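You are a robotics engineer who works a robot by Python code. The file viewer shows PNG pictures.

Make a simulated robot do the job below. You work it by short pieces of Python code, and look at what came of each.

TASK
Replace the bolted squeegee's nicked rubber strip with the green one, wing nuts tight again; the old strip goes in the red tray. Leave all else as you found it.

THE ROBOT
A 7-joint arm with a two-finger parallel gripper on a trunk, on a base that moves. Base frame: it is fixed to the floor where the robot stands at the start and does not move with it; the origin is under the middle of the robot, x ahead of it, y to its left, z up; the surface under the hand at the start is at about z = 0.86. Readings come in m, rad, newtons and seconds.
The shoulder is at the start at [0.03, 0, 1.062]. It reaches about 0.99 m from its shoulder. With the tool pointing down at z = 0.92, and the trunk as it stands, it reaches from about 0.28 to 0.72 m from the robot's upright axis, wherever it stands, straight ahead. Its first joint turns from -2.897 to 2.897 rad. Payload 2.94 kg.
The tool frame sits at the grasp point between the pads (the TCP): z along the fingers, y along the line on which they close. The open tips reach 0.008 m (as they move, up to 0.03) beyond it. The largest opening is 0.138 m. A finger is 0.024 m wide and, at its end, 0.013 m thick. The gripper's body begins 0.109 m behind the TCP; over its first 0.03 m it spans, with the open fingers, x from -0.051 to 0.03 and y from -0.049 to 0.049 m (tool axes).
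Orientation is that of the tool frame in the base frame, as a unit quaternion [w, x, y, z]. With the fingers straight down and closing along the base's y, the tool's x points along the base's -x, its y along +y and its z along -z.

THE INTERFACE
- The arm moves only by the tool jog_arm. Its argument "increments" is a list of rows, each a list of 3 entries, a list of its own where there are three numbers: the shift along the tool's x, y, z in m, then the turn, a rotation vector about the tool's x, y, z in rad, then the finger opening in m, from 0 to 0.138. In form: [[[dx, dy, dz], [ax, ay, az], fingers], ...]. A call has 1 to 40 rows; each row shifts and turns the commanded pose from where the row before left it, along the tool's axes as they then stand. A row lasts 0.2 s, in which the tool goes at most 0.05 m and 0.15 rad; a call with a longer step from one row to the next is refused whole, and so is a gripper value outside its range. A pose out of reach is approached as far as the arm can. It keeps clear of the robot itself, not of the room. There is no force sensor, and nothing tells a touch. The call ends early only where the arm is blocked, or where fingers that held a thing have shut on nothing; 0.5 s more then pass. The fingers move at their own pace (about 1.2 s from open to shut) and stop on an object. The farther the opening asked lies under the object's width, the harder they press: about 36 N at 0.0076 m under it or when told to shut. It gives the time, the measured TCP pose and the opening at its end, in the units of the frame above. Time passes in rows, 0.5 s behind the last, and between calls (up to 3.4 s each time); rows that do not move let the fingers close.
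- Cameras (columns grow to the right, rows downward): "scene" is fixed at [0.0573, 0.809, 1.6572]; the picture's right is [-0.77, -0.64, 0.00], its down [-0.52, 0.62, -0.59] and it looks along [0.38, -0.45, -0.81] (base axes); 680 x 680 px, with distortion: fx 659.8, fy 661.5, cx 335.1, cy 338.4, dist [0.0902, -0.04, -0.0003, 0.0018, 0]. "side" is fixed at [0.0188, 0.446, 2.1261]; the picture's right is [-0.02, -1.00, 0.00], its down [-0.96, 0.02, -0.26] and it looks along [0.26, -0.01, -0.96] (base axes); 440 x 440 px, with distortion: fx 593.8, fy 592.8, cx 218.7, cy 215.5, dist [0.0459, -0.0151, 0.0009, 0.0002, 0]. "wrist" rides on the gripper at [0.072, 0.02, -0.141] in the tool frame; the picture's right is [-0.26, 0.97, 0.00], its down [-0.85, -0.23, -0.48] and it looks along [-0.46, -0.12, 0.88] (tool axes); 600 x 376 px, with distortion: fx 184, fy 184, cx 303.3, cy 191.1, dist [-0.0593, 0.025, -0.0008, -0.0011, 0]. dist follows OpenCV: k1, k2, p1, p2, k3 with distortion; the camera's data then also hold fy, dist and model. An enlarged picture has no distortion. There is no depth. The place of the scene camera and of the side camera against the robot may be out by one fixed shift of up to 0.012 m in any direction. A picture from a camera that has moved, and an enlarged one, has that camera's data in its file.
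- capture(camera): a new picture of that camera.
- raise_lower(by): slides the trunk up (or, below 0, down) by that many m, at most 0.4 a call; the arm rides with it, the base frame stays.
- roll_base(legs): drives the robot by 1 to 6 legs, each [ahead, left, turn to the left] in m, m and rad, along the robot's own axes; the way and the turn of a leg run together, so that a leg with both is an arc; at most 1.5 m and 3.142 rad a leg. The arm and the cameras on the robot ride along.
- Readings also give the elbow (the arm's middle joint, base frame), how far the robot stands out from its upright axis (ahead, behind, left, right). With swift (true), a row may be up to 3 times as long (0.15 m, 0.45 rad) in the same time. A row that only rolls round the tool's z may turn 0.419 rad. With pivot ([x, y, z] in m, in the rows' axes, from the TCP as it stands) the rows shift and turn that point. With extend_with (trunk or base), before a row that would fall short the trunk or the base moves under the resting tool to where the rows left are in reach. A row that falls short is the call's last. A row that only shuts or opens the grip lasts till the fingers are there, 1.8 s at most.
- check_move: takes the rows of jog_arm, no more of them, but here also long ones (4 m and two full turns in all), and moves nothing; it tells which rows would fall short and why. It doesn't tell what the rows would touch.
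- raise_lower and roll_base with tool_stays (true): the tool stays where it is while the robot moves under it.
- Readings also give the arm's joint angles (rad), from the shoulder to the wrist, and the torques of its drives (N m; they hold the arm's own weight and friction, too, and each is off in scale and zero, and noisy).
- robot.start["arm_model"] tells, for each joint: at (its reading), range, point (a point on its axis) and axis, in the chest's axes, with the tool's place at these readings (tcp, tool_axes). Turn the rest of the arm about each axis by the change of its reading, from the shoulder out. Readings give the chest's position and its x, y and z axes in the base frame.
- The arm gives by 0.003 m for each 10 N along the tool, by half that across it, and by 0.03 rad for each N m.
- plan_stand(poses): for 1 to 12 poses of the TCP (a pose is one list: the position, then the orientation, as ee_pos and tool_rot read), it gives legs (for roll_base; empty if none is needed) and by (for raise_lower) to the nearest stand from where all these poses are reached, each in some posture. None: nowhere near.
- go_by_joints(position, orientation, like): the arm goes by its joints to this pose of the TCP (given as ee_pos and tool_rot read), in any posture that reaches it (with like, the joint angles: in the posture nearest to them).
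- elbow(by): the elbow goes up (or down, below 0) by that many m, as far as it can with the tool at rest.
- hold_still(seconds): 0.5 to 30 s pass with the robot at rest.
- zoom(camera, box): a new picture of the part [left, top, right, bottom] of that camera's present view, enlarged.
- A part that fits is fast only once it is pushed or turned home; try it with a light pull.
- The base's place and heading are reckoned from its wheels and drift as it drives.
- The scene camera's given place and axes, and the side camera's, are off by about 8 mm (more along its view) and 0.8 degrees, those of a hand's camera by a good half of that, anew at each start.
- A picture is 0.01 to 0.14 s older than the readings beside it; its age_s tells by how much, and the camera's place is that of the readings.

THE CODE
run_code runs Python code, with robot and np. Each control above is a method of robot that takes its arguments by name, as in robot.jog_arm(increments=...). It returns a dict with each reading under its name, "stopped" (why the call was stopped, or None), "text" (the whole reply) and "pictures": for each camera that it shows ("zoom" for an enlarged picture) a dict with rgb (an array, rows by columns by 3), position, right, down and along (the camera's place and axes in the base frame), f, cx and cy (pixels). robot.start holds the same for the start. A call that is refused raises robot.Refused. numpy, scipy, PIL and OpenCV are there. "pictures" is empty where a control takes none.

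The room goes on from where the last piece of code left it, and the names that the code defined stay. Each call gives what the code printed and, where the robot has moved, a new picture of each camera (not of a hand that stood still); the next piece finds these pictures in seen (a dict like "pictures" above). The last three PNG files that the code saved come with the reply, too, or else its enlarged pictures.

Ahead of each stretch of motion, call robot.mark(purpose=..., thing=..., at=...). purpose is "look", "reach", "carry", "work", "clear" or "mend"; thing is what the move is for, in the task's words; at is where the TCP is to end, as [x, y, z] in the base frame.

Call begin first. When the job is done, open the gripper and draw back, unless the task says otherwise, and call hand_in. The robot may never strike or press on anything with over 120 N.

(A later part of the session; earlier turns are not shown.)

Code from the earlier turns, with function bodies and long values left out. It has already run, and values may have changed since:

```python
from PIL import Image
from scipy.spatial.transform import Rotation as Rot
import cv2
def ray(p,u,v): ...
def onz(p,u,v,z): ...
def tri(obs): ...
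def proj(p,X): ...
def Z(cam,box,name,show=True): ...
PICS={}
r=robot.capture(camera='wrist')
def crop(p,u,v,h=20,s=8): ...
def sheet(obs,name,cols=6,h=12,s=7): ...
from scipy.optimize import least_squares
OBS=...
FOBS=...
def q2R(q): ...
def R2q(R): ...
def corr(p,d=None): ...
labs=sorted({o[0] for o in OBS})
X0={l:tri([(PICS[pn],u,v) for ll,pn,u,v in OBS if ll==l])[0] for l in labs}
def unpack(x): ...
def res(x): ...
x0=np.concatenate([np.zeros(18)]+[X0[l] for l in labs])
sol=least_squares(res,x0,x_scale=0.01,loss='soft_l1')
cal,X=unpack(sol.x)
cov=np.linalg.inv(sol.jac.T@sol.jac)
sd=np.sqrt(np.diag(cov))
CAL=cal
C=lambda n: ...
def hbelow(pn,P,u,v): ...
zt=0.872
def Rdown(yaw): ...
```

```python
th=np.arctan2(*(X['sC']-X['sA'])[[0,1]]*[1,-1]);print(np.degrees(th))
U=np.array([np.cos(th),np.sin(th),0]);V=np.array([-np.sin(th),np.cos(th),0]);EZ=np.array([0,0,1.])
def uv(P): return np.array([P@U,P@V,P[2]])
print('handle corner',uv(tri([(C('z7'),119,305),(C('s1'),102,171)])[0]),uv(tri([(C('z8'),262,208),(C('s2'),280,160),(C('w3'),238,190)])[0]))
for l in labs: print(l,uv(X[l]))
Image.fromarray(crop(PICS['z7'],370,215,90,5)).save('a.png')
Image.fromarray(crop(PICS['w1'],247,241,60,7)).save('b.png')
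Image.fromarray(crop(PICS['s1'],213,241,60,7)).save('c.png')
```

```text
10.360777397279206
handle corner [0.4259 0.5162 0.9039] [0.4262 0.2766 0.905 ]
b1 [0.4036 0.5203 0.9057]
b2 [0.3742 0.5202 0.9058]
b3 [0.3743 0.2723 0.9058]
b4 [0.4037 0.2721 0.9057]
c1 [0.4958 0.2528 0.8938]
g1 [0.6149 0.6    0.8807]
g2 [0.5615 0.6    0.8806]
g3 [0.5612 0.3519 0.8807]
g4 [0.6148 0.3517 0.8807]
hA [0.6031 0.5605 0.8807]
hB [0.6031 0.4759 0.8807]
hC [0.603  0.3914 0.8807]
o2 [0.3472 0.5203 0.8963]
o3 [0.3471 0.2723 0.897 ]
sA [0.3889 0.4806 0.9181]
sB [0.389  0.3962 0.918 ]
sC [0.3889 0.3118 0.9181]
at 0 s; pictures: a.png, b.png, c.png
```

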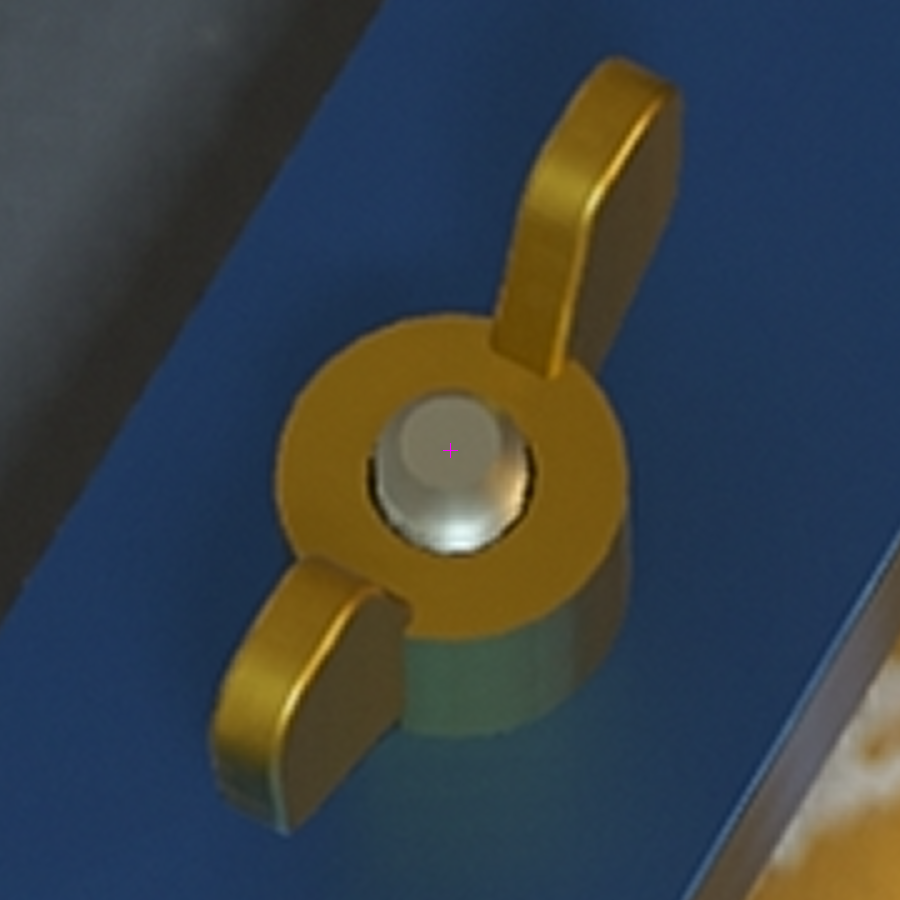

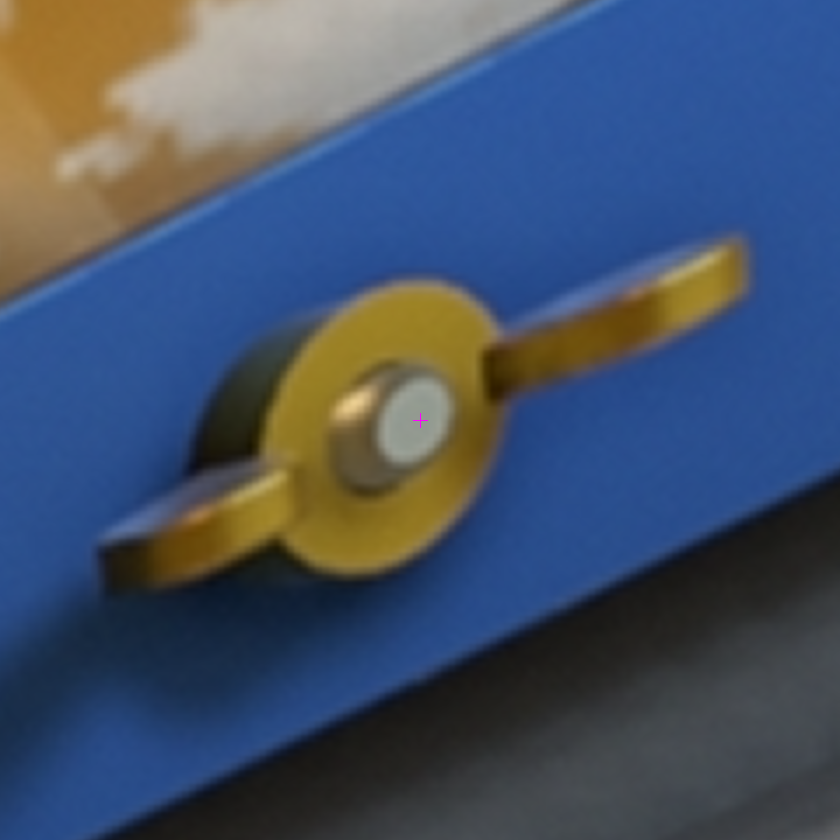

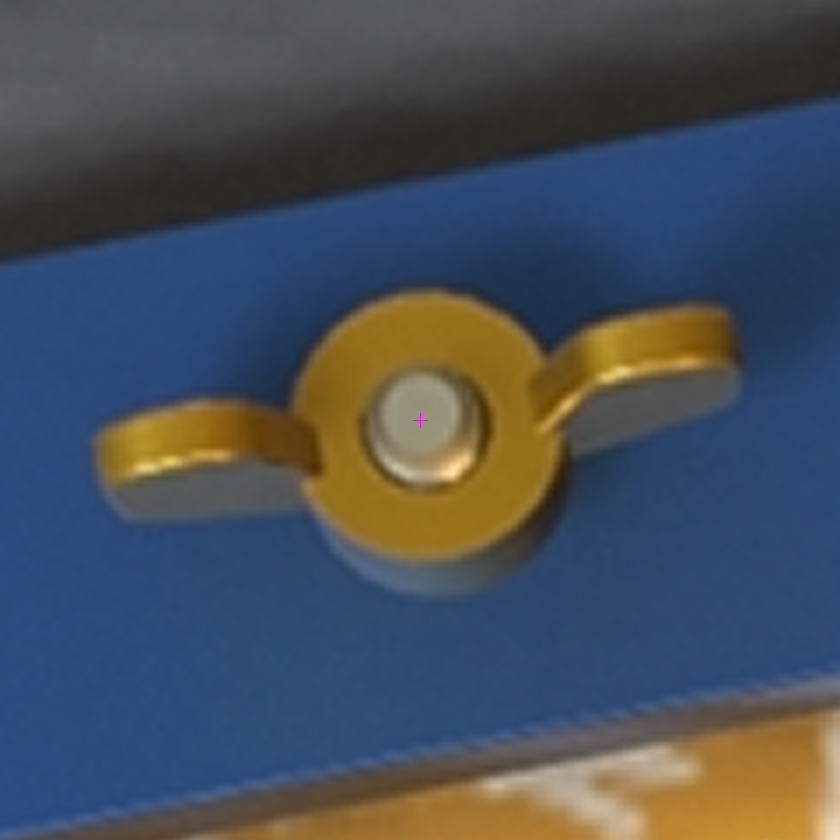

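```python
R0=q2R(robot.start['tool_rot']);P0=np.array(robot.start['ee_pos'])
def chk(P,R,Pc=P0,Rc=R0):
    row=[list(map(float,Rc.T@(np.array(P)-Pc))),list(map(float,Rot.from_matrix(Rc.T@R).as_rotvec())),0.05]
    return robot.check_move(increments=[row])
sh=np.array([-0.055,0.27,0])
for nm,P,yaw in [('green',[.493,.574,.90],100),('green up',[.493,.574,1.0],100),('tray',[.615,.24,.91],10),('tray up',[.615,.24,1.0],10),('A',[.296,.543,.94],-80),('C',[.3265,.3766,.94],-80),('park',[.33,.2,.90],100)]:
    print(nm,chk(np.array(P)-sh,Rdown(np.radians(yaw)))['text'])
```

```text
green every row is in reach
green up every row is in reach
tray every row is in reach
tray up every row is in reach
A every row is in reach
C every row is in reach
park every row is in reach
at 0 s; pictures: scene, wrist, side
```

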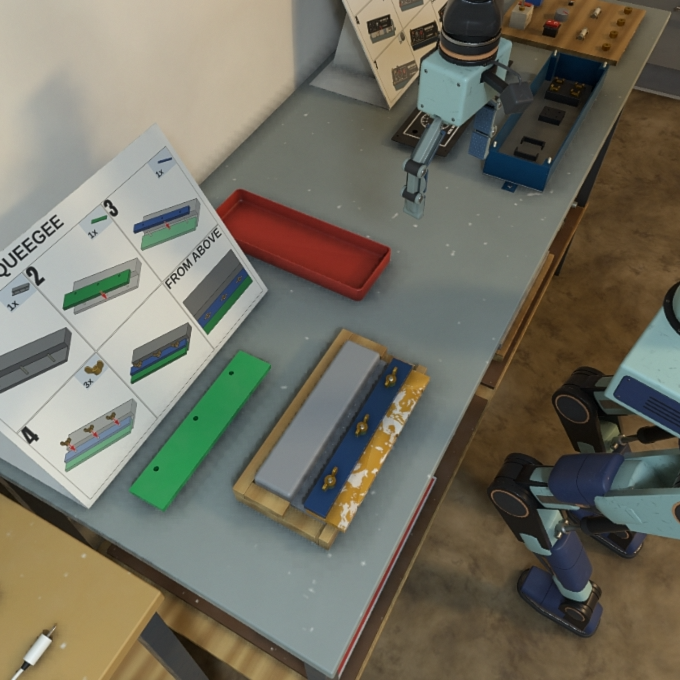

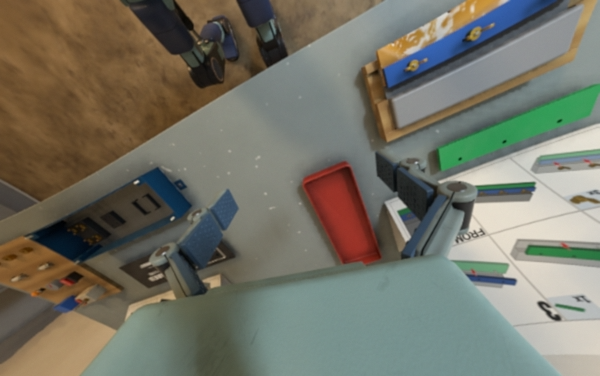

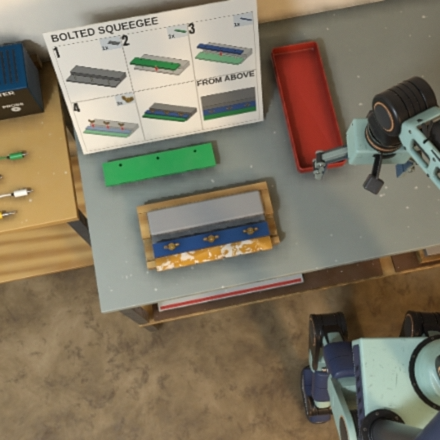

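```python
robot.mark(purpose='reach',thing='wing nuts of the bolted squeegee',at=[0.337,0.452,1.097])
ST=robot.roll_base(legs=[[-0.057,0.27,0.0]])
print(ST['text'])
def Z(cam,box,name,show=True):
    r=robot.zoom(camera=cam,box=[int(round(b)) for b in box])
    p=r['pictures']['zoom'];p['cam']=cam
    p['ee']=np.array(ST['ee_pos']);p['R']=q2R(ST['tool_rot']);p['gap']=ST['finger_gap']
    if show: Image.fromarray(p['rgb']).save(name+'.png')
    PICS[name]=p
    return p
```

```text
time: 3.0
ee_pos: [0.3345, 0.4497, 1.0966]
tool_rot: [0.0, -0.003, 1.0, 0.0]
finger_gap: 0.1379
joint angles: [-0.424, 0.065, 0.044, 1.747, -0.003, 1.33, 0.469]
joint torques: [0.34, -12.45, -0.32, -8.95, 0.1, -0.01, -0.06]
elbow: [0.0246, 0.2905, 1.4192]
trunk travel left (down, up): [-0.282, 0.171]
robot x, y, heading: [-0.0582, 0.2657, 0.006]
stands out: [0.443, 0.283, 0.292, 0.283]
chest position: [-0.0583, 0.2658, 1.062]
chest axes: [[1.0, 0.0058, -0.0002], [-0.0058, 1.0, 0.0001], [0.0002, -0.0001, 1.0]]
at 3 s; pictures: scene, wrist, side
```

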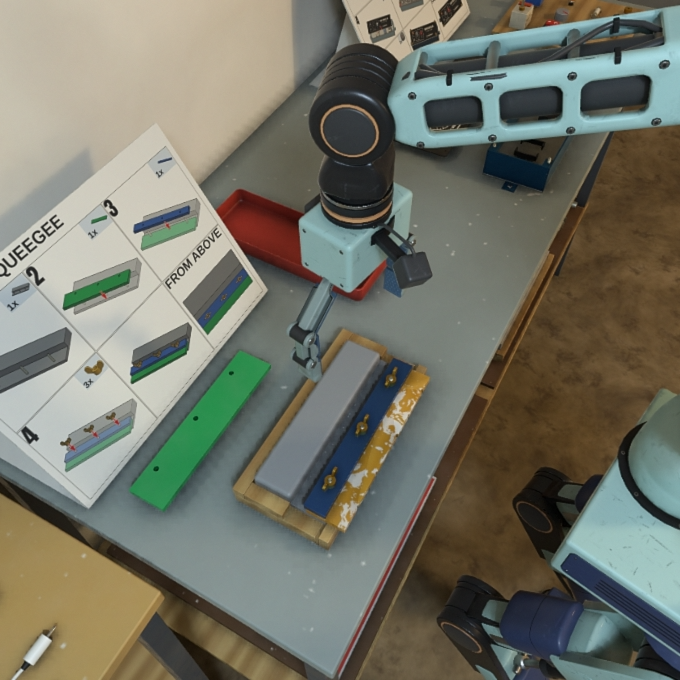

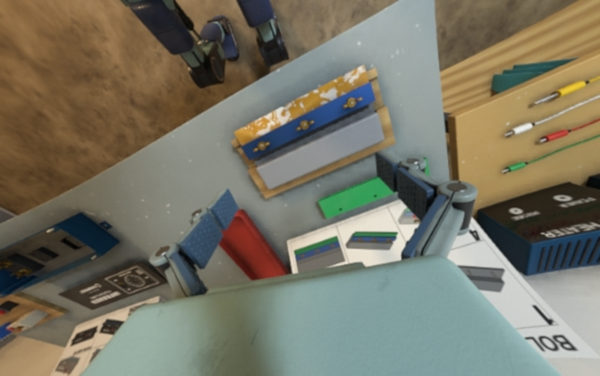

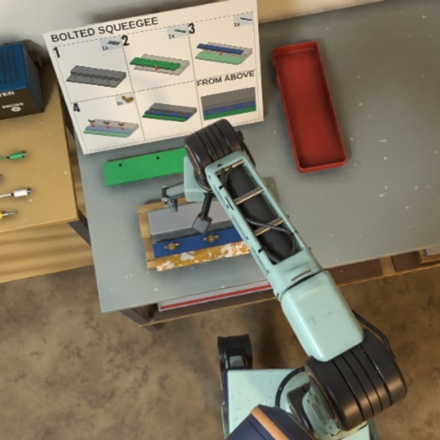

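```python
def cur(cam):
    p=robot.capture(camera=cam)['pictures'][cam];p['cam']=cam;return p
def ZP(cam,P,name,mag=6,show=True):
    p=corr(cur(cam));u,v=proj(p,P);H,W=p['rgb'].shape[:2]
    w,h=W/mag/2,H/mag/2
    u=min(max(u,w),W-w);v=min(max(v,h),H-h)
    return Z(cam,[u-w,v-h,u+w,v+h],name,show)
p=cur('wrist');R=q2R(ST['tool_rot'])
print(R.T@(p['position']-ST['ee_pos']),R.T@p['right'],R.T@p['along'])
ZP('wrist',X['sA']-V*0.01,'w6');ZP('wrist',X['sC']+V*.01,'w7');ZP('wrist',X['hC']+V*.02,'w8')
for n in ('w6','w7','w8'):
    print(n,{l:proj(C(n),X[l]).round(1).tolist() for l in labs if 0<proj(C(n),X[l])[0]<600 and 0<proj(C(n),X[l])[1]<376})
```

```text
[ 0.0722  0.019  -0.1414] [-0.262   0.965   0.0014] [-0.4595 -0.1261  0.8793]
w6 {'b1': [469.6, 159.5], 'b2': [442.3, 51.2], 'sA': [331.7, 174.9], 'sB': [57.5, 310.1]}
w7 {'b3': [146.5, 207.1], 'b4': [198.6, 289.3], 'o3': [104.2, 120.1], 'sB': [526.8, 81.5], 'sC': [271.9, 206.3]}
w8 {'g3': [118.5, 159.3], 'g4': [168.5, 258.9], 'hB': [455.6, 126.5], 'hC': [249.3, 203.7]}
at 3 s; pictures: w6.png, w7.png, w8.png
```

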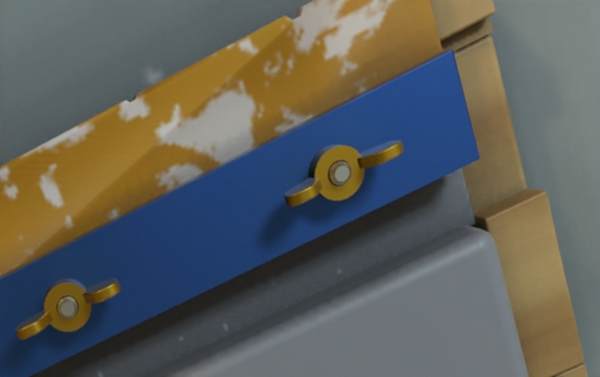

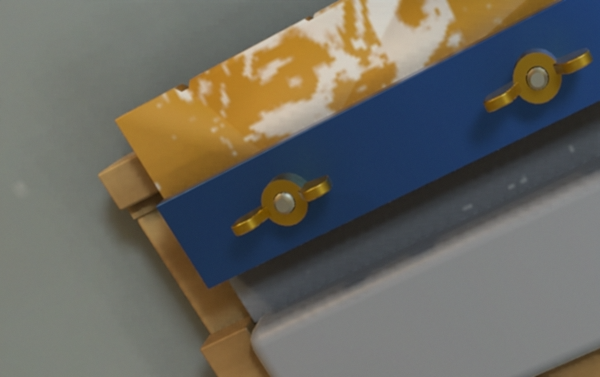

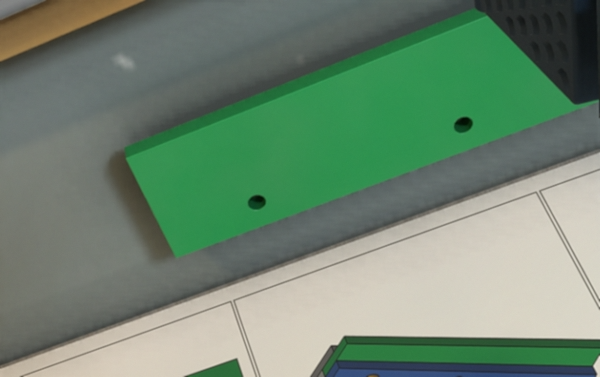

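```python
NEW=[('sA','w6',340.5,173),('sB','w6',67,307.5),('b1','w6',479,158.5),('b2','w6',453,51),
('sC','w7',283,203),('sB','w7',537.5,78.5),('b3','w7',157.5,204),('b4','w7',209,287.5),('o3','w7',115,120),
('hC','w8',256.5,202),('hB','w8',463,124.5),('g3','w8',126,158),('g4','w8',176,257.5)]
sheet(NEW,'sheet',cols=6,h=14,s=8)
```

```text
at 3 s; pictures: sheet.png
```

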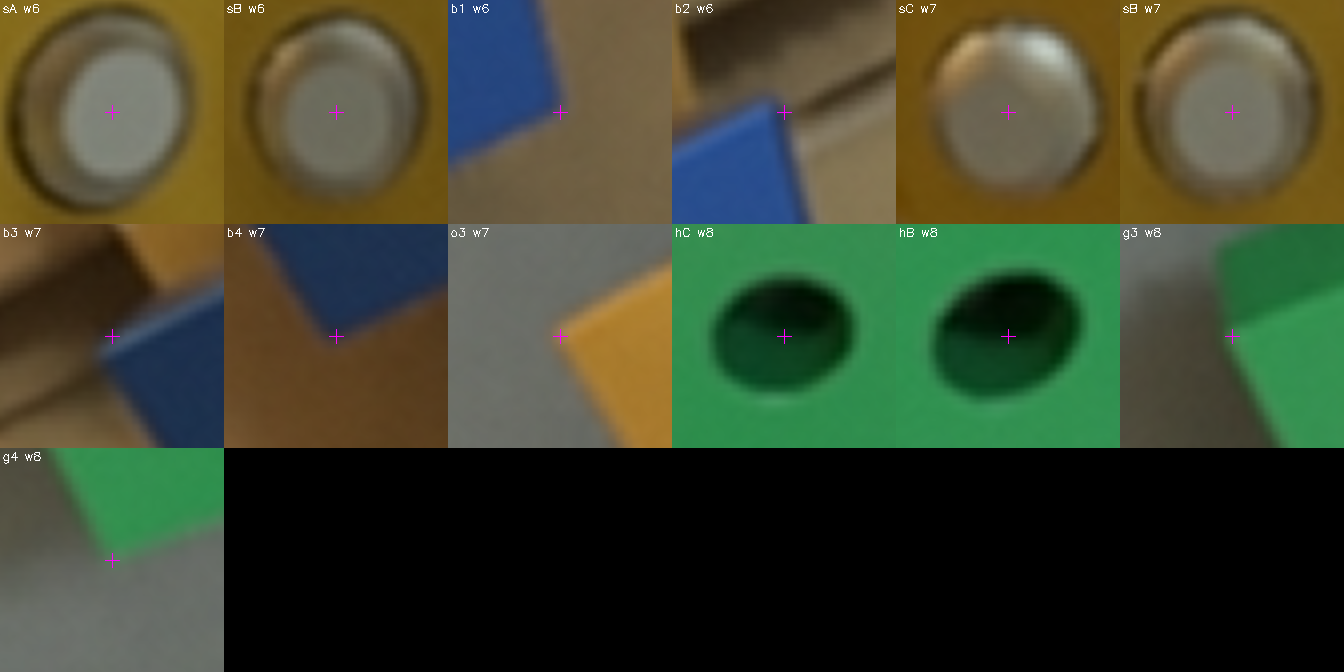

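```python
OBS+=[('sA','w6',341.7,173),('sB','w6',67,308.4),('b1','w6',479.7,159),('b2','w6',451.5,49.2),
('sC','w7',282.2,204.3),('sB','w7',537,79.3),('b3','w7',155.8,206),('b4','w7',208.5,289),('o3','w7',114,119.5),
('hC','w8',256.4,201.6),('hB','w8',462.8,124.2),('g3','w8',125.2,157.3),('g4','w8',175.5,257.2)]
MR0=np.array([[-0.2627,0.9649,0.001],[-0.848,-0.231,-0.477],[-0.4597,-0.1261,0.8791]]).T
_u,_,_v=np.linalg.svd(MR0);MR0=_u@_v;MP0=np.array([.072,.019,-.141])
def sid(p): return tuple(np.round(p['ee'],4))
def camof(p,cal,sd=None):
    if p['cam']!='wrist': return corr(p,cal[p['cam']])
    ee,R=toolof(p,sd)
    d=cal['wrist'];q=dict(p)
    q['position']=ee+R@(MP0+MR0@d[:3]);q['right'],q['down'],q['along']=(R@MR0@Rot.from_rotvec(d[3:]).as_matrix()).T
    return q
def toolof(p,sd):
    d=np.zeros(6) if sd is None or sid(p) not in sd else sd[sid(p)]
    return p['ee']+d[:3],Rot.from_rotvec(d[3:]).as_matrix()@p['R']
S0=sid(PICS['w1'])
TOBS=[]  # (label, pic, u, v): points fixed in the tool frame
TPRI={}  # label: (prior, sigma)
for pn,u,v,sx,sy in FOBS:
    l=f'open{sx}{sy}';TOBS.append((l,pn,u,v));TPRI[l]=(np.array([sx*.012,sy*.069,.008]),np.array([.0007,.0015,.0015]))
GROUPS=[['hA','hB','hC','g1','g2','g3','g4'],['sA','sB','sC'],['b1','b2','b3','b4']]
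SD={}
def solve(verbose=True):
    global CAL,X,SD,TP,U,V,th
    labs=sorted({o[0] for o in OBS});tl=sorted(TPRI)
    sts=sorted({sid(PICS[o[1]]) for o in OBS if PICS[o[1]]['cam']=='wrist'}|{sid(PICS[o[1]]) for o in TOBS})
    pns={o[1] for o in OBS+TOBS}
    def unpack(x):
        cal={'scene':x[:6],'side':x[6:12],'wrist':x[12:18]};k=18
        Xs={l:x[k+3*i:k+3+3*i] for i,l in enumerate(labs)};k+=3*len(labs)
        Ts={l:x[k+3*i:k+3+3*i] for i,l in enumerate(tl)};k+=3*len(tl)
        return cal,Xs,Ts,{s:x[k+6*i:k+6+6*i] for i,s in enumerate(sts)}
    def res(x):
        cal,Xs,Ts,sd=unpack(x);r=[]
        Cc={pn:camof(PICS[pn],cal,sd) for pn in pns}
        for l,pn,u,v in OBS: r+=list((proj(Cc[pn],Xs[l])-[u,v])/0.7)
        for l,pn,u,v in TOBS:
            ee,R=toolof(PICS[pn],sd);r+=list((proj(Cc[pn],ee+R@Ts[l])-[u,v])/2)
        for l in tl: r+=list((Ts[l]-TPRI[l][0])/TPRI[l][1])
        for c in ('scene','side'): r+=list(cal[c]/[.006,.006,.009,.009,.009,.009])
        r+=list(cal['wrist']/[.003,.003,.004,.005,.005,.005])
        for s in sts: r+=list(sd[s]/([.004,.004,.0007,.002,.002,.01] if s==S0 else [.0006,.0006,.0006,.002,.002,.002]))
        for grp in GROUPS:
            zs=np.array([Xs[g][2] for g in grp]);r+=list((zs-zs.mean())/0.0001)
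        return np.array(r)
    x0=np.concatenate([CAL['scene'],CAL['side'],CAL['wrist']]+[X[l] if l in X else tri([(C(pn),u,v) for ll,pn,u,v in OBS if ll==l])[0] for l in labs]+[TPRI[l][0] for l in tl]+[SD.get(s,np.zeros(6)) for s in sts])
    sol=least_squares(res,x0,x_scale=0.01,loss='soft_l1')
    CAL,X,TP,SD=unpack(sol.x)
    sdv=np.sqrt(np.diag(np.linalg.inv(sol.jac.T@sol.jac)));_,Xsd,_,_=unpack(sdv)
    th=np.arctan2(*(X['sC']-X['sA'])[[0,1]]*[1,-1]);U=np.array([np.cos(th),np.sin(th),0]);V=np.array([-np.sin(th),np.cos(th),0])
    if verbose:
        print(CAL,'th',np.degrees(th))
        for l in labs: print(l,X[l],uv(X[l]),Xsd[l])
        for l in tl: print(l,TP[l])
        for s in sts: print(np.array(s),SD[s])
        r=res(sol.x)
        for i,o in enumerate(OBS+TOBS):
            if np.hypot(*r[2*i:2*i+2])>1.8: print('big',o,r[2*i:2*i+2])
C=lambda n: camof(PICS[n],CAL,SD)
solve()
```

```text
{'scene': array([ 0.0013, -0.008 , -0.0012,  0.0144, -0.0062,  0.0156]), 'side': array([-0.0019, -0.0093, -0.0006,  0.001 , -0.0025, -0.0026]), 'wrist': array([ 0.0014,  0.002 , -0.0039, -0.0006,  0.006 ,  0.0003])} th 10.337062949815584
b1 [0.3038 0.585  0.9054] [0.4038 0.521  0.9054] [0.0013 0.0014 0.0024]
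b2 [0.2747 0.5796 0.9054] [0.3743 0.5209 0.9054] [0.0013 0.0014 0.0024]
b3 [0.3194 0.336  0.9054] [0.3745 0.2732 0.9054] [0.0012 0.0014 0.0024]
b4 [0.3484 0.3411 0.9054] [0.4039 0.2731 0.9054] [0.0013 0.0014 0.0024]
c1 [0.4422 0.3386 0.8935] [0.4958 0.2537 0.8935] [0.0016 0.0014 0.0025]
g1 [0.4968 0.7011 0.8805] [0.6146 0.6005 0.8805] [0.0021 0.002  0.0026]
g2 [0.4444 0.6914 0.8805] [0.5612 0.6005 0.8805] [0.0019 0.0019 0.0026]
g3 [0.4886 0.4476 0.8805] [0.561  0.3527 0.8805] [0.0017 0.0013 0.0026]
g4 [0.5414 0.4571 0.8805] [0.6146 0.3525 0.8805] [0.002  0.0014 0.0026]
hA [0.4924 0.6602 0.8805] [0.6029 0.5611 0.8805] [0.002  0.0018 0.0026]
hB [0.5075 0.5771 0.8805] [0.6028 0.4766 0.8805] [0.002  0.0015 0.0026]
hC [0.5226 0.494  0.8805] [0.6028 0.3922 0.8805] [0.002  0.0014 0.0026]
o2 [0.2483 0.5749 0.8959] [0.3474 0.521  0.8959] [0.0013 0.0014 0.0027]
o3 [0.2927 0.3311 0.8966] [0.3474 0.2732 0.8966] [0.0012 0.0014 0.0025]
sA [0.2963 0.5434 0.9177] [0.389  0.4814 0.9177] [0.0012 0.0012 0.0024]
sB [0.3115 0.4604 0.9177] [0.3891 0.397  0.9177] [0.0011 0.0011 0.0024]
sC [0.3266 0.3775 0.9177] [0.389  0.3127 0.9177] [0.0012 0.0012 0.0024]
open-1-1 [-0.0118 -0.0686  0.0085]
open-11 [-0.012   0.0687  0.008 ]
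open1-1 [ 0.0121 -0.069   0.0085]
open11 [0.0119 0.0688 0.0079]
[0.3345 0.4497 1.0966] [-0.0001 -0.      0.      0.0004 -0.0002  0.    ]
[0.3917 0.1824 1.0967] [-0.      0.0008 -0.0001  0.0002  0.0001 -0.0001]
at 3 s; pictures: none, as the robot has not moved
```

```python
def yawof(R): return np.arctan2(-R[1,0],-R[0,0])
CMD={'P':np.array(ST['ee_pos']),'R':q2R(ST['tool_rot']),'yaw':yawof(q2R(ST['tool_rot'])),'g':0.138}
LOG=[]
def run(poses,**kw):
    """poses: list of (P,yaw,gap), absolute; one row each"""
    global ST
    for k in range(0,len(poses),40):
        rows=[];Pc,Rc=CMD['P'],CMD['R']
        for P,yaw,g in poses[k:k+40]:
            R=Rdown(yaw)
            rv=Rot.from_matrix(Rc.T@R).as_rotvec();dp=Rc.T@(P-Pc)
            rows.append([[round(float(a),6) for a in dp],[round(float(a),6) for a in rv],round(float(g),5)]);Pc,Rc=np.array(P),R
        ST=robot.jog_arm(increments=rows,**kw)
        CMD.update(P=Pc,R=Rc,yaw=yaw,g=g)
        Rm=q2R(ST['tool_rot']);e=np.array(ST['ee_pos'])-Pc;er=Rot.from_matrix(Rm@Rc.T).as_rotvec()
        LOG.append((dict(CMD),{k:v for k,v in ST.items() if k!='pictures'}))
        print(f"t={ST['time']} ee={ST['ee_pos']} err_mm={(e*1e3).round(1)} rot_err_deg={np.degrees(er).round(2)} yaw={np.degrees(yaw-th):.1f} gap={ST['finger_gap']} q={ST['joint angles']} tau={ST['joint torques']} stop={ST['stopped']}")
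        if ST['stopped']: print(ST['text']);return False
    return True
def curve(pts,yaw=None,g=None,step=0.035,n=None,rad=0.03,start=None,yspan=(0,1),gspan=(0,1)):
    """smooth eased path from the commanded pose through pts (corners rounded)"""
    P0,y0,g0=start if start is not None else (CMD['P'],CMD['yaw'],CMD['g'])
    yaw=y0 if yaw is None else yaw;g=g0 if g is None else g
    W=[np.array(P0)]+[np.array(p,float) for p in pts];D=[W[0]]
    for i in range(1,len(W)-1):
        a,b=W[i-1]-W[i],W[i+1]-W[i];la,lb=np.linalg.norm(a),np.linalg.norm(b)
        A=W[i]+a/la*min(rad,la/2);B=W[i]+b/lb*min(rad,lb/2)
        D+=[(1-t)**2*A+2*t*(1-t)*W[i]+t*t*B for t in np.linspace(0,1,12)]
    D=np.array(D+[W[-1]]);s=np.r_[0,np.cumsum(np.linalg.norm(np.diff(D,axis=0),axis=1))];L=s[-1]
    if n is None: n=int(max(2,np.ceil(1.35*L/step),np.ceil(1.35*abs(yaw-y0)/(yspan[1]-yspan[0])/0.146)))
    out=[]
    for t in np.arange(1,n+1)/n:
        a=.25;e=(t*t/(2*a) if t<a else (t-a/2 if t<1-a else 1-a-(1-t)**2/(2*a)))/(1-a)
        P=np.array([np.interp(e*L,s,D[:,j]) for j in range(3)]) if L>0 else W[-1]
        f=lambda sp: np.clip((e-sp[0])/(sp[1]-sp[0]),0,1)
        out.append((P,y0+(yaw-y0)*f(yspan),g0+(g-g0)*f(gspan)))
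    return out
def Y(deg): return th+np.radians(deg)
PA=np.array([X['sA'][0],X['sA'][1],0.975])
robot.mark(purpose='reach',thing='left wing nut',at=[float(PA[0]),float(PA[1]),0.937])
run(curve([PA+EZ*.03,PA],yaw=Y(-90),g=0.030))
ZP('wrist',X['sA'],'w9',mag=5);ZP('scene',X['sA']+EZ*.02,'z10');ZP('wrist',X['sB'],'w10')
```

```text
t=6.2 ee=[0.2946, 0.5458, 0.9763] err_mm=[-1.7  2.4  1.3] rot_err_deg=[-0.15 -0.18 -0.04] yaw=-90.0 gap=0.0293 q=[-0.658, 0.222, 0.056, 1.913, -0.019, 1.005, 2.119] tau=[0.31, -14.07, 0.17, -8.07, -0.05, 0.1, -0.05] stop=None
at 6 s; pictures: scene, wrist, side, w9.png, z10.png, w10.png
```

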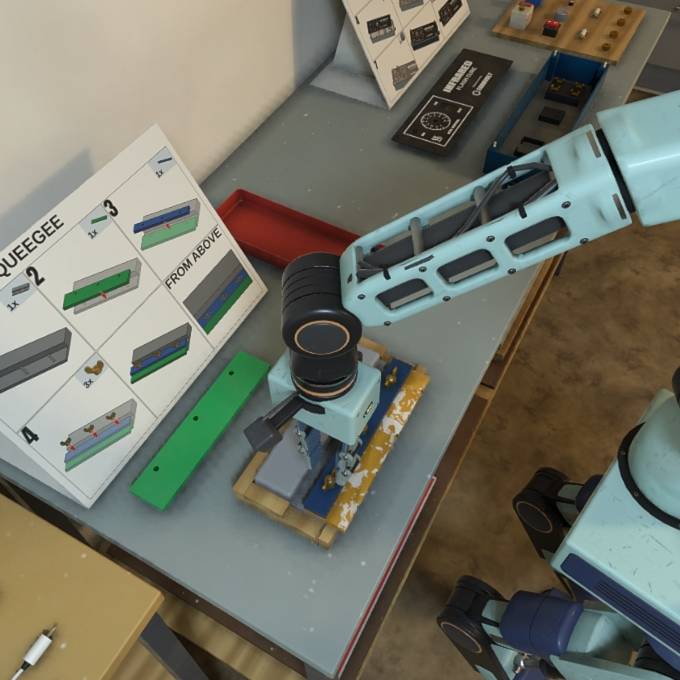

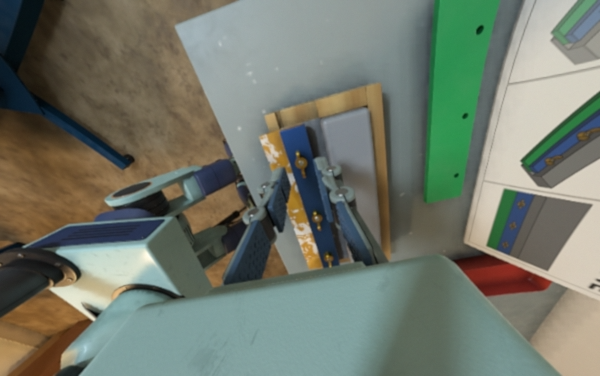

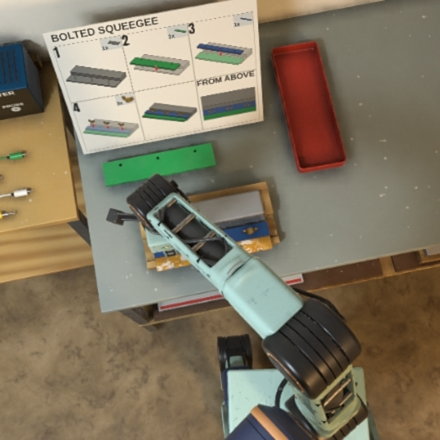

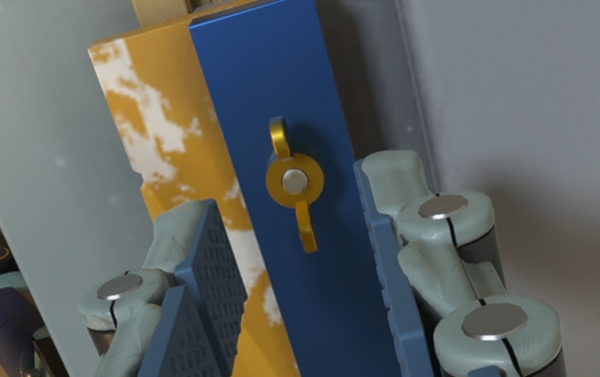

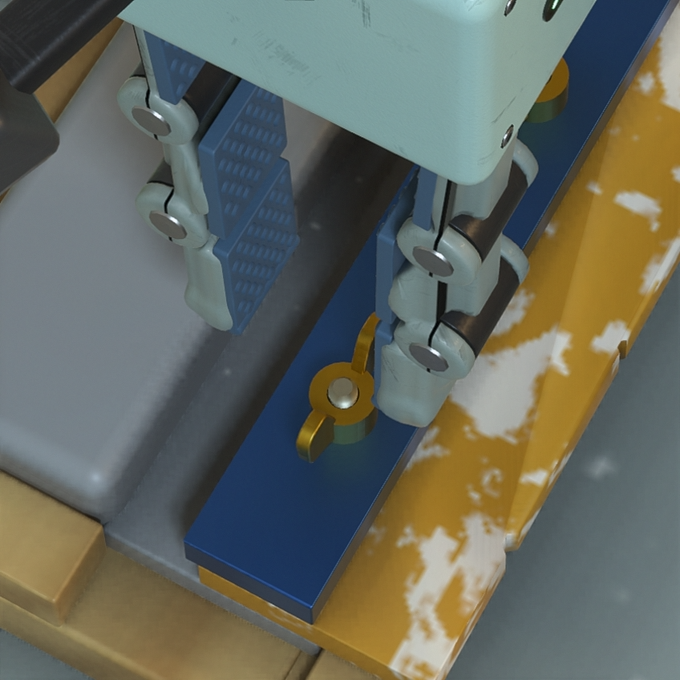

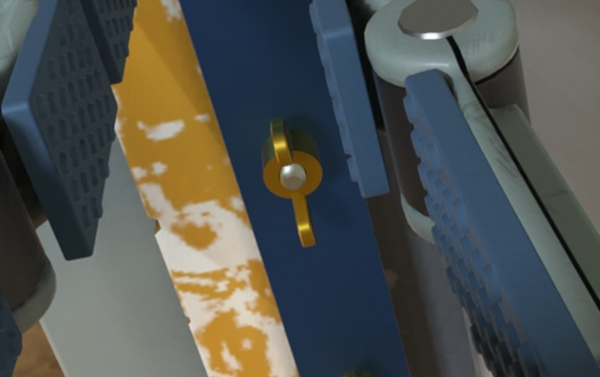

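```python
ZP('wrist',X['hA']-V*.04,'w11',mag=3,show=False);ZP('wrist',X['hC']-V*.02-U*.01,'w12',mag=5,show=False);ZP('wrist',X['sC'],'w13',show=False)
def pred(n,ls=None):
    H,W=PICS[n]['rgb'].shape[:2];o=[]
    for l in (ls or X):
        u,v=proj(C(n),X[l])
        if 3<u<W-3 and 3<v<H-3: o.append((l,n,round(float(u),1),round(float(v),1)))
    return o
p=cur('wrist');R=q2R(ST['tool_rot'])
print(R.T@(p['position']-ST['ee_pos']),R.T@p['right'],R.T@p['along'])
print(ST['text'])
NEW=[('sA','w9',295,182),('b2','w9',191,24),('o2','w9',88,49),('sB','w10',293,179)]+pred('w11')+pred('w12')+pred('w13',['sC'])
NEW+=[('p1+','z10',167,225),('p2+','z10',151,121),('p1-','z10',429,358),('p2-','z10',433,262),('p1+','w9',443,207),('p2+','w9',495,320),('p1-','w9',120,287),('t++','z10',231,331),('t-+','z10',297,240),('t+-','z10',374,402),('t+-','w9',214,200),('t--','w9',246,293),('t++','w9',356,161)]
print(NEW)
sheet(NEW,'sheet',cols=6,h=32,s=4)
```

```text
[ 0.0703  0.0202 -0.1397] [-0.2623  0.965   0.0019] [-0.4591 -0.1264  0.8793]
time: 6.2
ee_pos: [0.2946, 0.5458, 0.9763]
tool_rot: [0.002, 0.641, 0.768, 0.0]
finger_gap: 0.0293
joint angles: [-0.658, 0.222, 0.056, 1.913, -0.019, 1.005, 2.119]
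joint torques: [0.31, -14.07, 0.17, -8.07, -0.05, 0.1, -0.05]
elbow: [0.0611, 0.3388, 1.4059]
joints allow a turn about the tool's z of: [0.873, -6.109]
trunk travel left (down, up): [-0.282, 0.171]
robot x, y, heading: [-0.0582, 0.266, 0.006]
stands out: [0.407, 0.283, 0.375, 0.283]
chest position: [-0.0584, 0.2662, 1.062]
chest axes: [[1.0, 0.0059, 0.0], [-0.0059, 1.0, 0.0], [0.0, 0.0, 1.0]]
[('sA', 'w9', 295, 182), ('b2', 'w9', 191, 24), ('o2', 'w9', 88, 49), ('sB', 'w10', 293, 179), ('hA', 'w11', 332.6, 60.1), ('hB', 'w11', 292.9, 307.5), ('g3', 'w12', 190.7, 261.3), ('g4', 'w12', 364.0, 224.6), ('hC', 'w12', 342.3, 125.1), ('sC', 'w13', 299.0, 183.5), ('p1+', 'z10', 167, 225), ('p2+', 'z10', 151, 121), ('p1-', 'z10', 429, 358), ('p2-', 'z10', 433, 262), ('p1+', 'w9', 443, 207), ('p2+', 'w9', 495, 320), ('p1-', 'w9', 120, 287), ('t++', 'z10', 231, 331), ('t-+', 'z10', 297, 240), ('t+-', 'z10', 374, 402), ('t+-', 'w9', 214, 200), ('t--', 'w9', 246, 293), ('t++', 'w9', 356, 161)]
at 6 s; pictures: sheet.png
```

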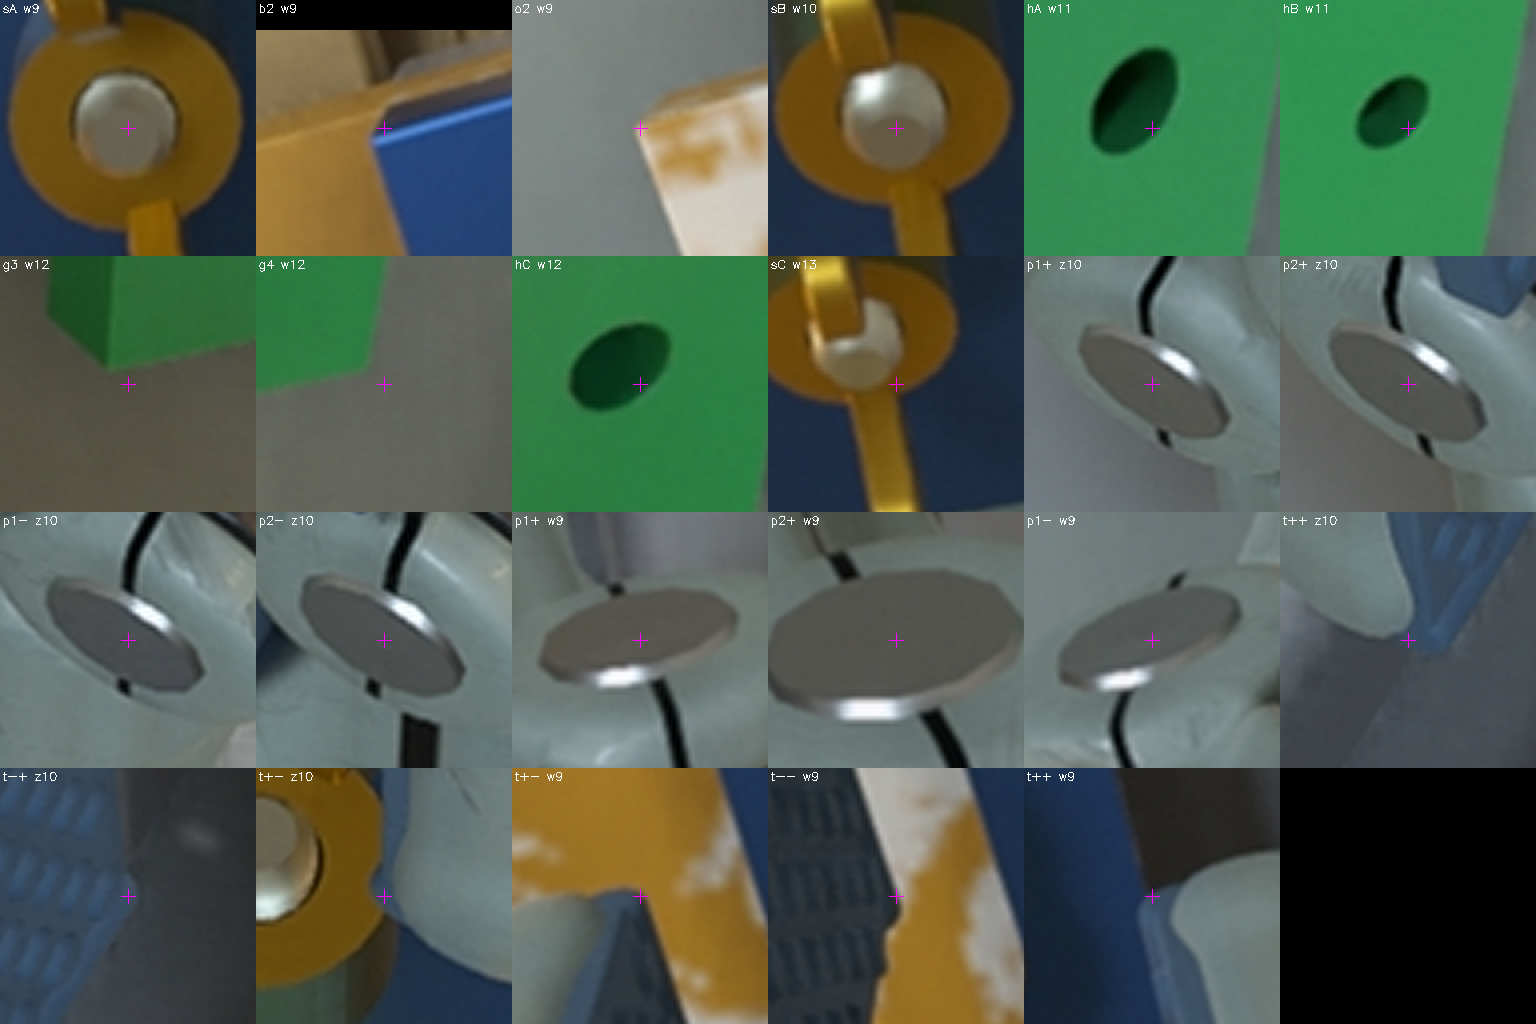

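```python
MP0=np.array([.072,.020,-.141])
def toolfromcam(p):
    Rc=np.array([p['right'],p['down'],p['along']]).T;a,_,b=np.linalg.svd(Rc);R=a@b@MR0.T
    return np.array(p['position'])-R@MP0,R
am=robot.start['arm_model']
def fk(st):
    P=np.array(am['tcp']);R=np.array(am['tool_axes']).T
    for i in range(6,-1,-1):
        a=np.array(am['axis'][i]);Q=Rot.from_rotvec(a/np.linalg.norm(a)*(st['joint angles'][i]-am['at'][i])).as_matrix()
        P=Q@(P-am['point'][i])+am['point'][i];R=Q@R
    Rc=np.array(st['chest axes']).T
    return np.array(st['chest position'])+Rc@P,Rc@R
print('fk',fk(ST)[0],'cam',toolfromcam(PICS['w9'])[0],'cmd',CMD['P'],'read',ST['ee_pos'])
m={sid(PICS[n]):toolfromcam(PICS[n]) for n in ('w1','w6','w9')}
for n,p in PICS.items(): p['ee'],p['R']=m[sid(p)]
print({k:v[0] for k,v in m.items()})
S0=sid(PICS['w1']);SD={}
def Z(cam,box,name,show=True):
    r=robot.zoom(camera=cam,box=[int(round(b)) for b in box])
    p=r['pictures']['zoom'];p['cam']=cam
    p['ee'],p['R']=toolfromcam(p if cam=='wrist' else cur('wrist'));p['gap']=ST['finger_gap']
    if show: Image.fromarray(p['rgb']).save(name+'.png')
    PICS[name]=p
    return p
OBS+=[('sA','w9',294.3,184),('b2','w9',187.7,27.3),('sB','w10',293,180.8),('hA','w11',327.8,53.3),('hB','w11',289,303.3),('g3','w12',185.7,258),('g4','w12',360,220.6),('hC','w12',337.1,120.7),('sC','w13',289.7,178.5)]
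TOBS+=[('p1+','z10',167.3,225),('p2+','z10',150.6,121),('p1-','z10',428,357.3),('p2-','z10',432.5,261.3),('p1+','w9',442.5,205.7),('p2+','w9',494.3,319),('p1-','w9',119.3,285.7),('t++','z10',237,336),('t-+','z10',300,240),('t+-','z10',370,403),('t+-','w9',214,197),('t--','w9',247.5,297),('t++','w9',352,161)]
for l,P in [('p1+',(.015,.025,0)),('p1-',(.015,-.025,0)),('p2+',(.015,.025,-.035)),('p2-',(.015,-.025,-.035))]: TPRI[l]=(np.array(P),np.ones(3)*.01)
for l,P in [('t++',(.012,.0147,.029)),('t-+',(-.012,.0147,.029)),('t+-',(.012,-.0147,.029)),('t--',(-.012,-.0147,.029))]: TPRI[l]=(np.array(P),np.array([.0005,.0005,.003]))
solve()
def intool(P,n): 
    ee,R=toolof(PICS[n],SD);return R.T@(P-ee)
print('sA in tool',intool(X['sA'],'w9'))
```

```text
fk [0.2952 0.5451 0.9754] cam [0.2951 0.5442 0.9749] cmd [0.2963 0.5434 0.975 ] read [0.2946, 0.5458, 0.9763]
Traceback (most recent call last):
  File "code18", line 16, in <module>
    for n,p in PICS.items(): p['ee'],p['R']=m[sid(p)]
                                              ~~~^^^
  File "code15", line 7, in sid
    def sid(p): return tuple(np.round(p['ee'],4))
                                      ~^^^^^^
KeyError: 'ee'
at 6 s; pictures: none, as the robot has not moved
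```

```python
for n,p in PICS.items():
    if 'ee' in p and sid(p) in m: p['ee'],p['R']=m[sid(p)]
print({k:v[0] for k,v in m.items()})
S0=sid(PICS['w1']);SD={}
def Z(cam,box,name,show=True):
    r=robot.zoom(camera=cam,box=[int(round(b)) for b in box])
    p=r['pictures']['zoom'];p['cam']=cam
    p['ee'],p['R']=toolfromcam(p if cam=='wrist' else cur('wrist'));p['gap']=ST['finger_gap']
    if show: Image.fromarray(p['rgb']).save(name+'.png')
    PICS[name]=p
    return p
OBS+=[('sA','w9',294.3,184),('b2','w9',187.7,27.3),('sB','w10',293,180.8),('hA','w11',327.8,53.3),('hB','w11',289,303.3),('g3','w12',185.7,258),('g4','w12',360,220.6),('hC','w12',337.1,120.7),('sC','w13',289.7,178.5)]
TOBS+=[('p1+','z10',167.3,225),('p2+','z10',150.6,121),('p1-','z10',428,357.3),('p2-','z10',432.5,261.3),('p1+','w9',442.5,205.7),('p2+','w9',494.3,319),('p1-','w9',119.3,285.7),('t++','z10',237,336),('t-+','z10',300,240),('t+-','z10',370,403),('t+-','w9',214,197),('t--','w9',247.5,297),('t++','w9',352,161)]
for l,P in [('p1+',(.015,.025,0)),('p1-',(.015,-.025,0)),('p2+',(.015,.025,-.035)),('p2-',(.015,-.025,-.035))]: TPRI[l]=(np.array(P),np.ones(3)*.01)
for l,P in [('t++',(.012,.0147,.029)),('t-+',(-.012,.0147,.029)),('t+-',(.012,-.0147,.029)),('t--',(-.012,-.0147,.029))]: TPRI[l]=(np.array(P),np.array([.0005,.0005,.003]))
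solve()
def intool(P,n): 
    ee,R=toolof(PICS[n],SD);return R.T@(P-ee)
print('sA in tool',intool(X['sA'],'w9'))
```

```text
{(np.float64(0.3917), np.float64(0.1824), np.float64(1.0967)): array([0.3909, 0.1791, 1.0973]), (np.float64(0.3345), np.float64(0.4497), np.float64(1.0966)): array([0.3343, 0.4487, 1.097 ]), (np.float64(0.2946), np.float64(0.5458), np.float64(0.9763)): array([0.2951, 0.5442, 0.9749])}
{'scene': array([ 0.0025, -0.0065, -0.0076,  0.0156, -0.0066,  0.0144]), 'side': array([-0.002 , -0.0091, -0.0111,  0.0003, -0.0018, -0.0042]), 'wrist': array([ 0.0007,  0.0022, -0.0049, -0.0011,  0.0057, -0.0004])} th 10.408039819825927
b1 [0.3024 0.5854 0.9033] [0.4032 0.5212 0.9033] [0.001  0.0007 0.0014]
b2 [0.2731 0.5799 0.9033] [0.3734 0.521  0.9033] [0.001  0.0007 0.0014]
b3 [0.3185 0.334  0.9033] [0.3736 0.271  0.9033] [0.0011 0.001  0.0014]
b4 [0.3478 0.3392 0.9033] [0.4034 0.2708 0.9033] [0.0011 0.001  0.0014]
c1 [0.4425 0.3368 0.8914] [0.4961 0.2513 0.8914] [0.0013 0.0011 0.0016]
g1 [0.497  0.7028 0.8784] [0.6157 0.6014 0.8784] [0.0015 0.0013 0.0016]
g2 [0.444  0.693  0.8783] [0.5619 0.6013 0.8783] [0.0013 0.0012 0.0016]
g3 [0.4892 0.4469 0.8784] [0.5619 0.3512 0.8784] [0.0013 0.0009 0.0016]
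g4 [0.5424 0.4566 0.8784] [0.616  0.3511 0.8784] [0.0015 0.001  0.0016]
hA [0.4925 0.6615 0.8784] [0.6039 0.5616 0.8784] [0.0014 0.0012 0.0016]
hB [0.5079 0.5776 0.8784] [0.6039 0.4764 0.8784] [0.0014 0.001  0.0016]
hC [0.5234 0.4938 0.8784] [0.6039 0.3911 0.8784] [0.0014 0.001  0.0016]
o2 [0.2464 0.5752 0.8937] [0.3463 0.5212 0.8937] [0.001  0.0007 0.0017]
o3 [0.2917 0.329  0.8944] [0.3463 0.2709 0.8944] [0.0011 0.001  0.0015]
sA [0.295  0.5435 0.9155] [0.3884 0.4813 0.9155] [0.0009 0.0006 0.0014]
sB [0.3105 0.4597 0.9155] [0.3884 0.396  0.9155] [0.0009 0.0006 0.0014]
sC [0.3258 0.3759 0.9155] [0.3884 0.3108 0.9155] [0.001  0.0009 0.0014]
open-1-1 [-0.0119 -0.0688  0.0085]
open-11 [-0.012   0.0692  0.0078]
open1-1 [ 0.0121 -0.0693  0.0086]
open11 [0.012  0.0694 0.0079]
p1+ [ 0.0125  0.0289 -0.0048]
p1- [ 0.0128 -0.0284 -0.0054]
p2+ [ 0.0123  0.0301 -0.0447]
p2- [ 0.009  -0.0273 -0.0368]
t++ [0.0122 0.015  0.0298]
t+- [ 0.0119 -0.0147  0.0304]
t-+ [-0.0119  0.0147  0.0299]
t-- [-0.012  -0.0146  0.0297]
[0.2951 0.5442 0.9749] [ 0.0007 -0.0002  0.0004 -0.0001  0.0005  0.0002]
[0.3343 0.4487 1.097 ] [-0.0009  0.0002 -0.0001  0.0007 -0.0001 -0.0001]
[0.3909 0.1791 1.0973] [ 0.0006  0.0007 -0.0006  0.0006  0.      0.002 ]
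big ('b1', 'w6', 479.7, 159) [-0.9164 -1.5727]
sA in tool [-0.0003 -0.0009  0.0599]
at 6 s; pictures: none, as the robot has not moved
```

```python
def tool2w(d): return CMD['R']@np.array(d,float)
GA=CMD['P']+tool2w([-.0003,-.0010,.0404])
run(curve([GA],g=0.024,step=0.012))
ZP('wrist',X['sA'],'w14');ZP('scene',X['sA']+EZ*.01,'z11')
print(pred('w14'),intool(X['sA'],'w14'))
```

```text
t=7.5 ee=[0.2933, 0.5428, 0.9354] err_mm=[-2.1 -0.1  0.8] rot_err_deg=[-0.25  0.06  0.05] yaw=-90.1 gap=0.0246 q=[-0.66, 0.276, 0.054, 1.97, -0.023, 0.897, 2.122] tau=[0.16, -14.2, -0.06, -7.38, 0.03, -0.17, -0.05] stop=None
[('sA', 'w14', 297.2, 190.2)] [0.0011 0.0005 0.0191]
at 7 s; pictures: scene, wrist, side, w14.png, z11.png
```

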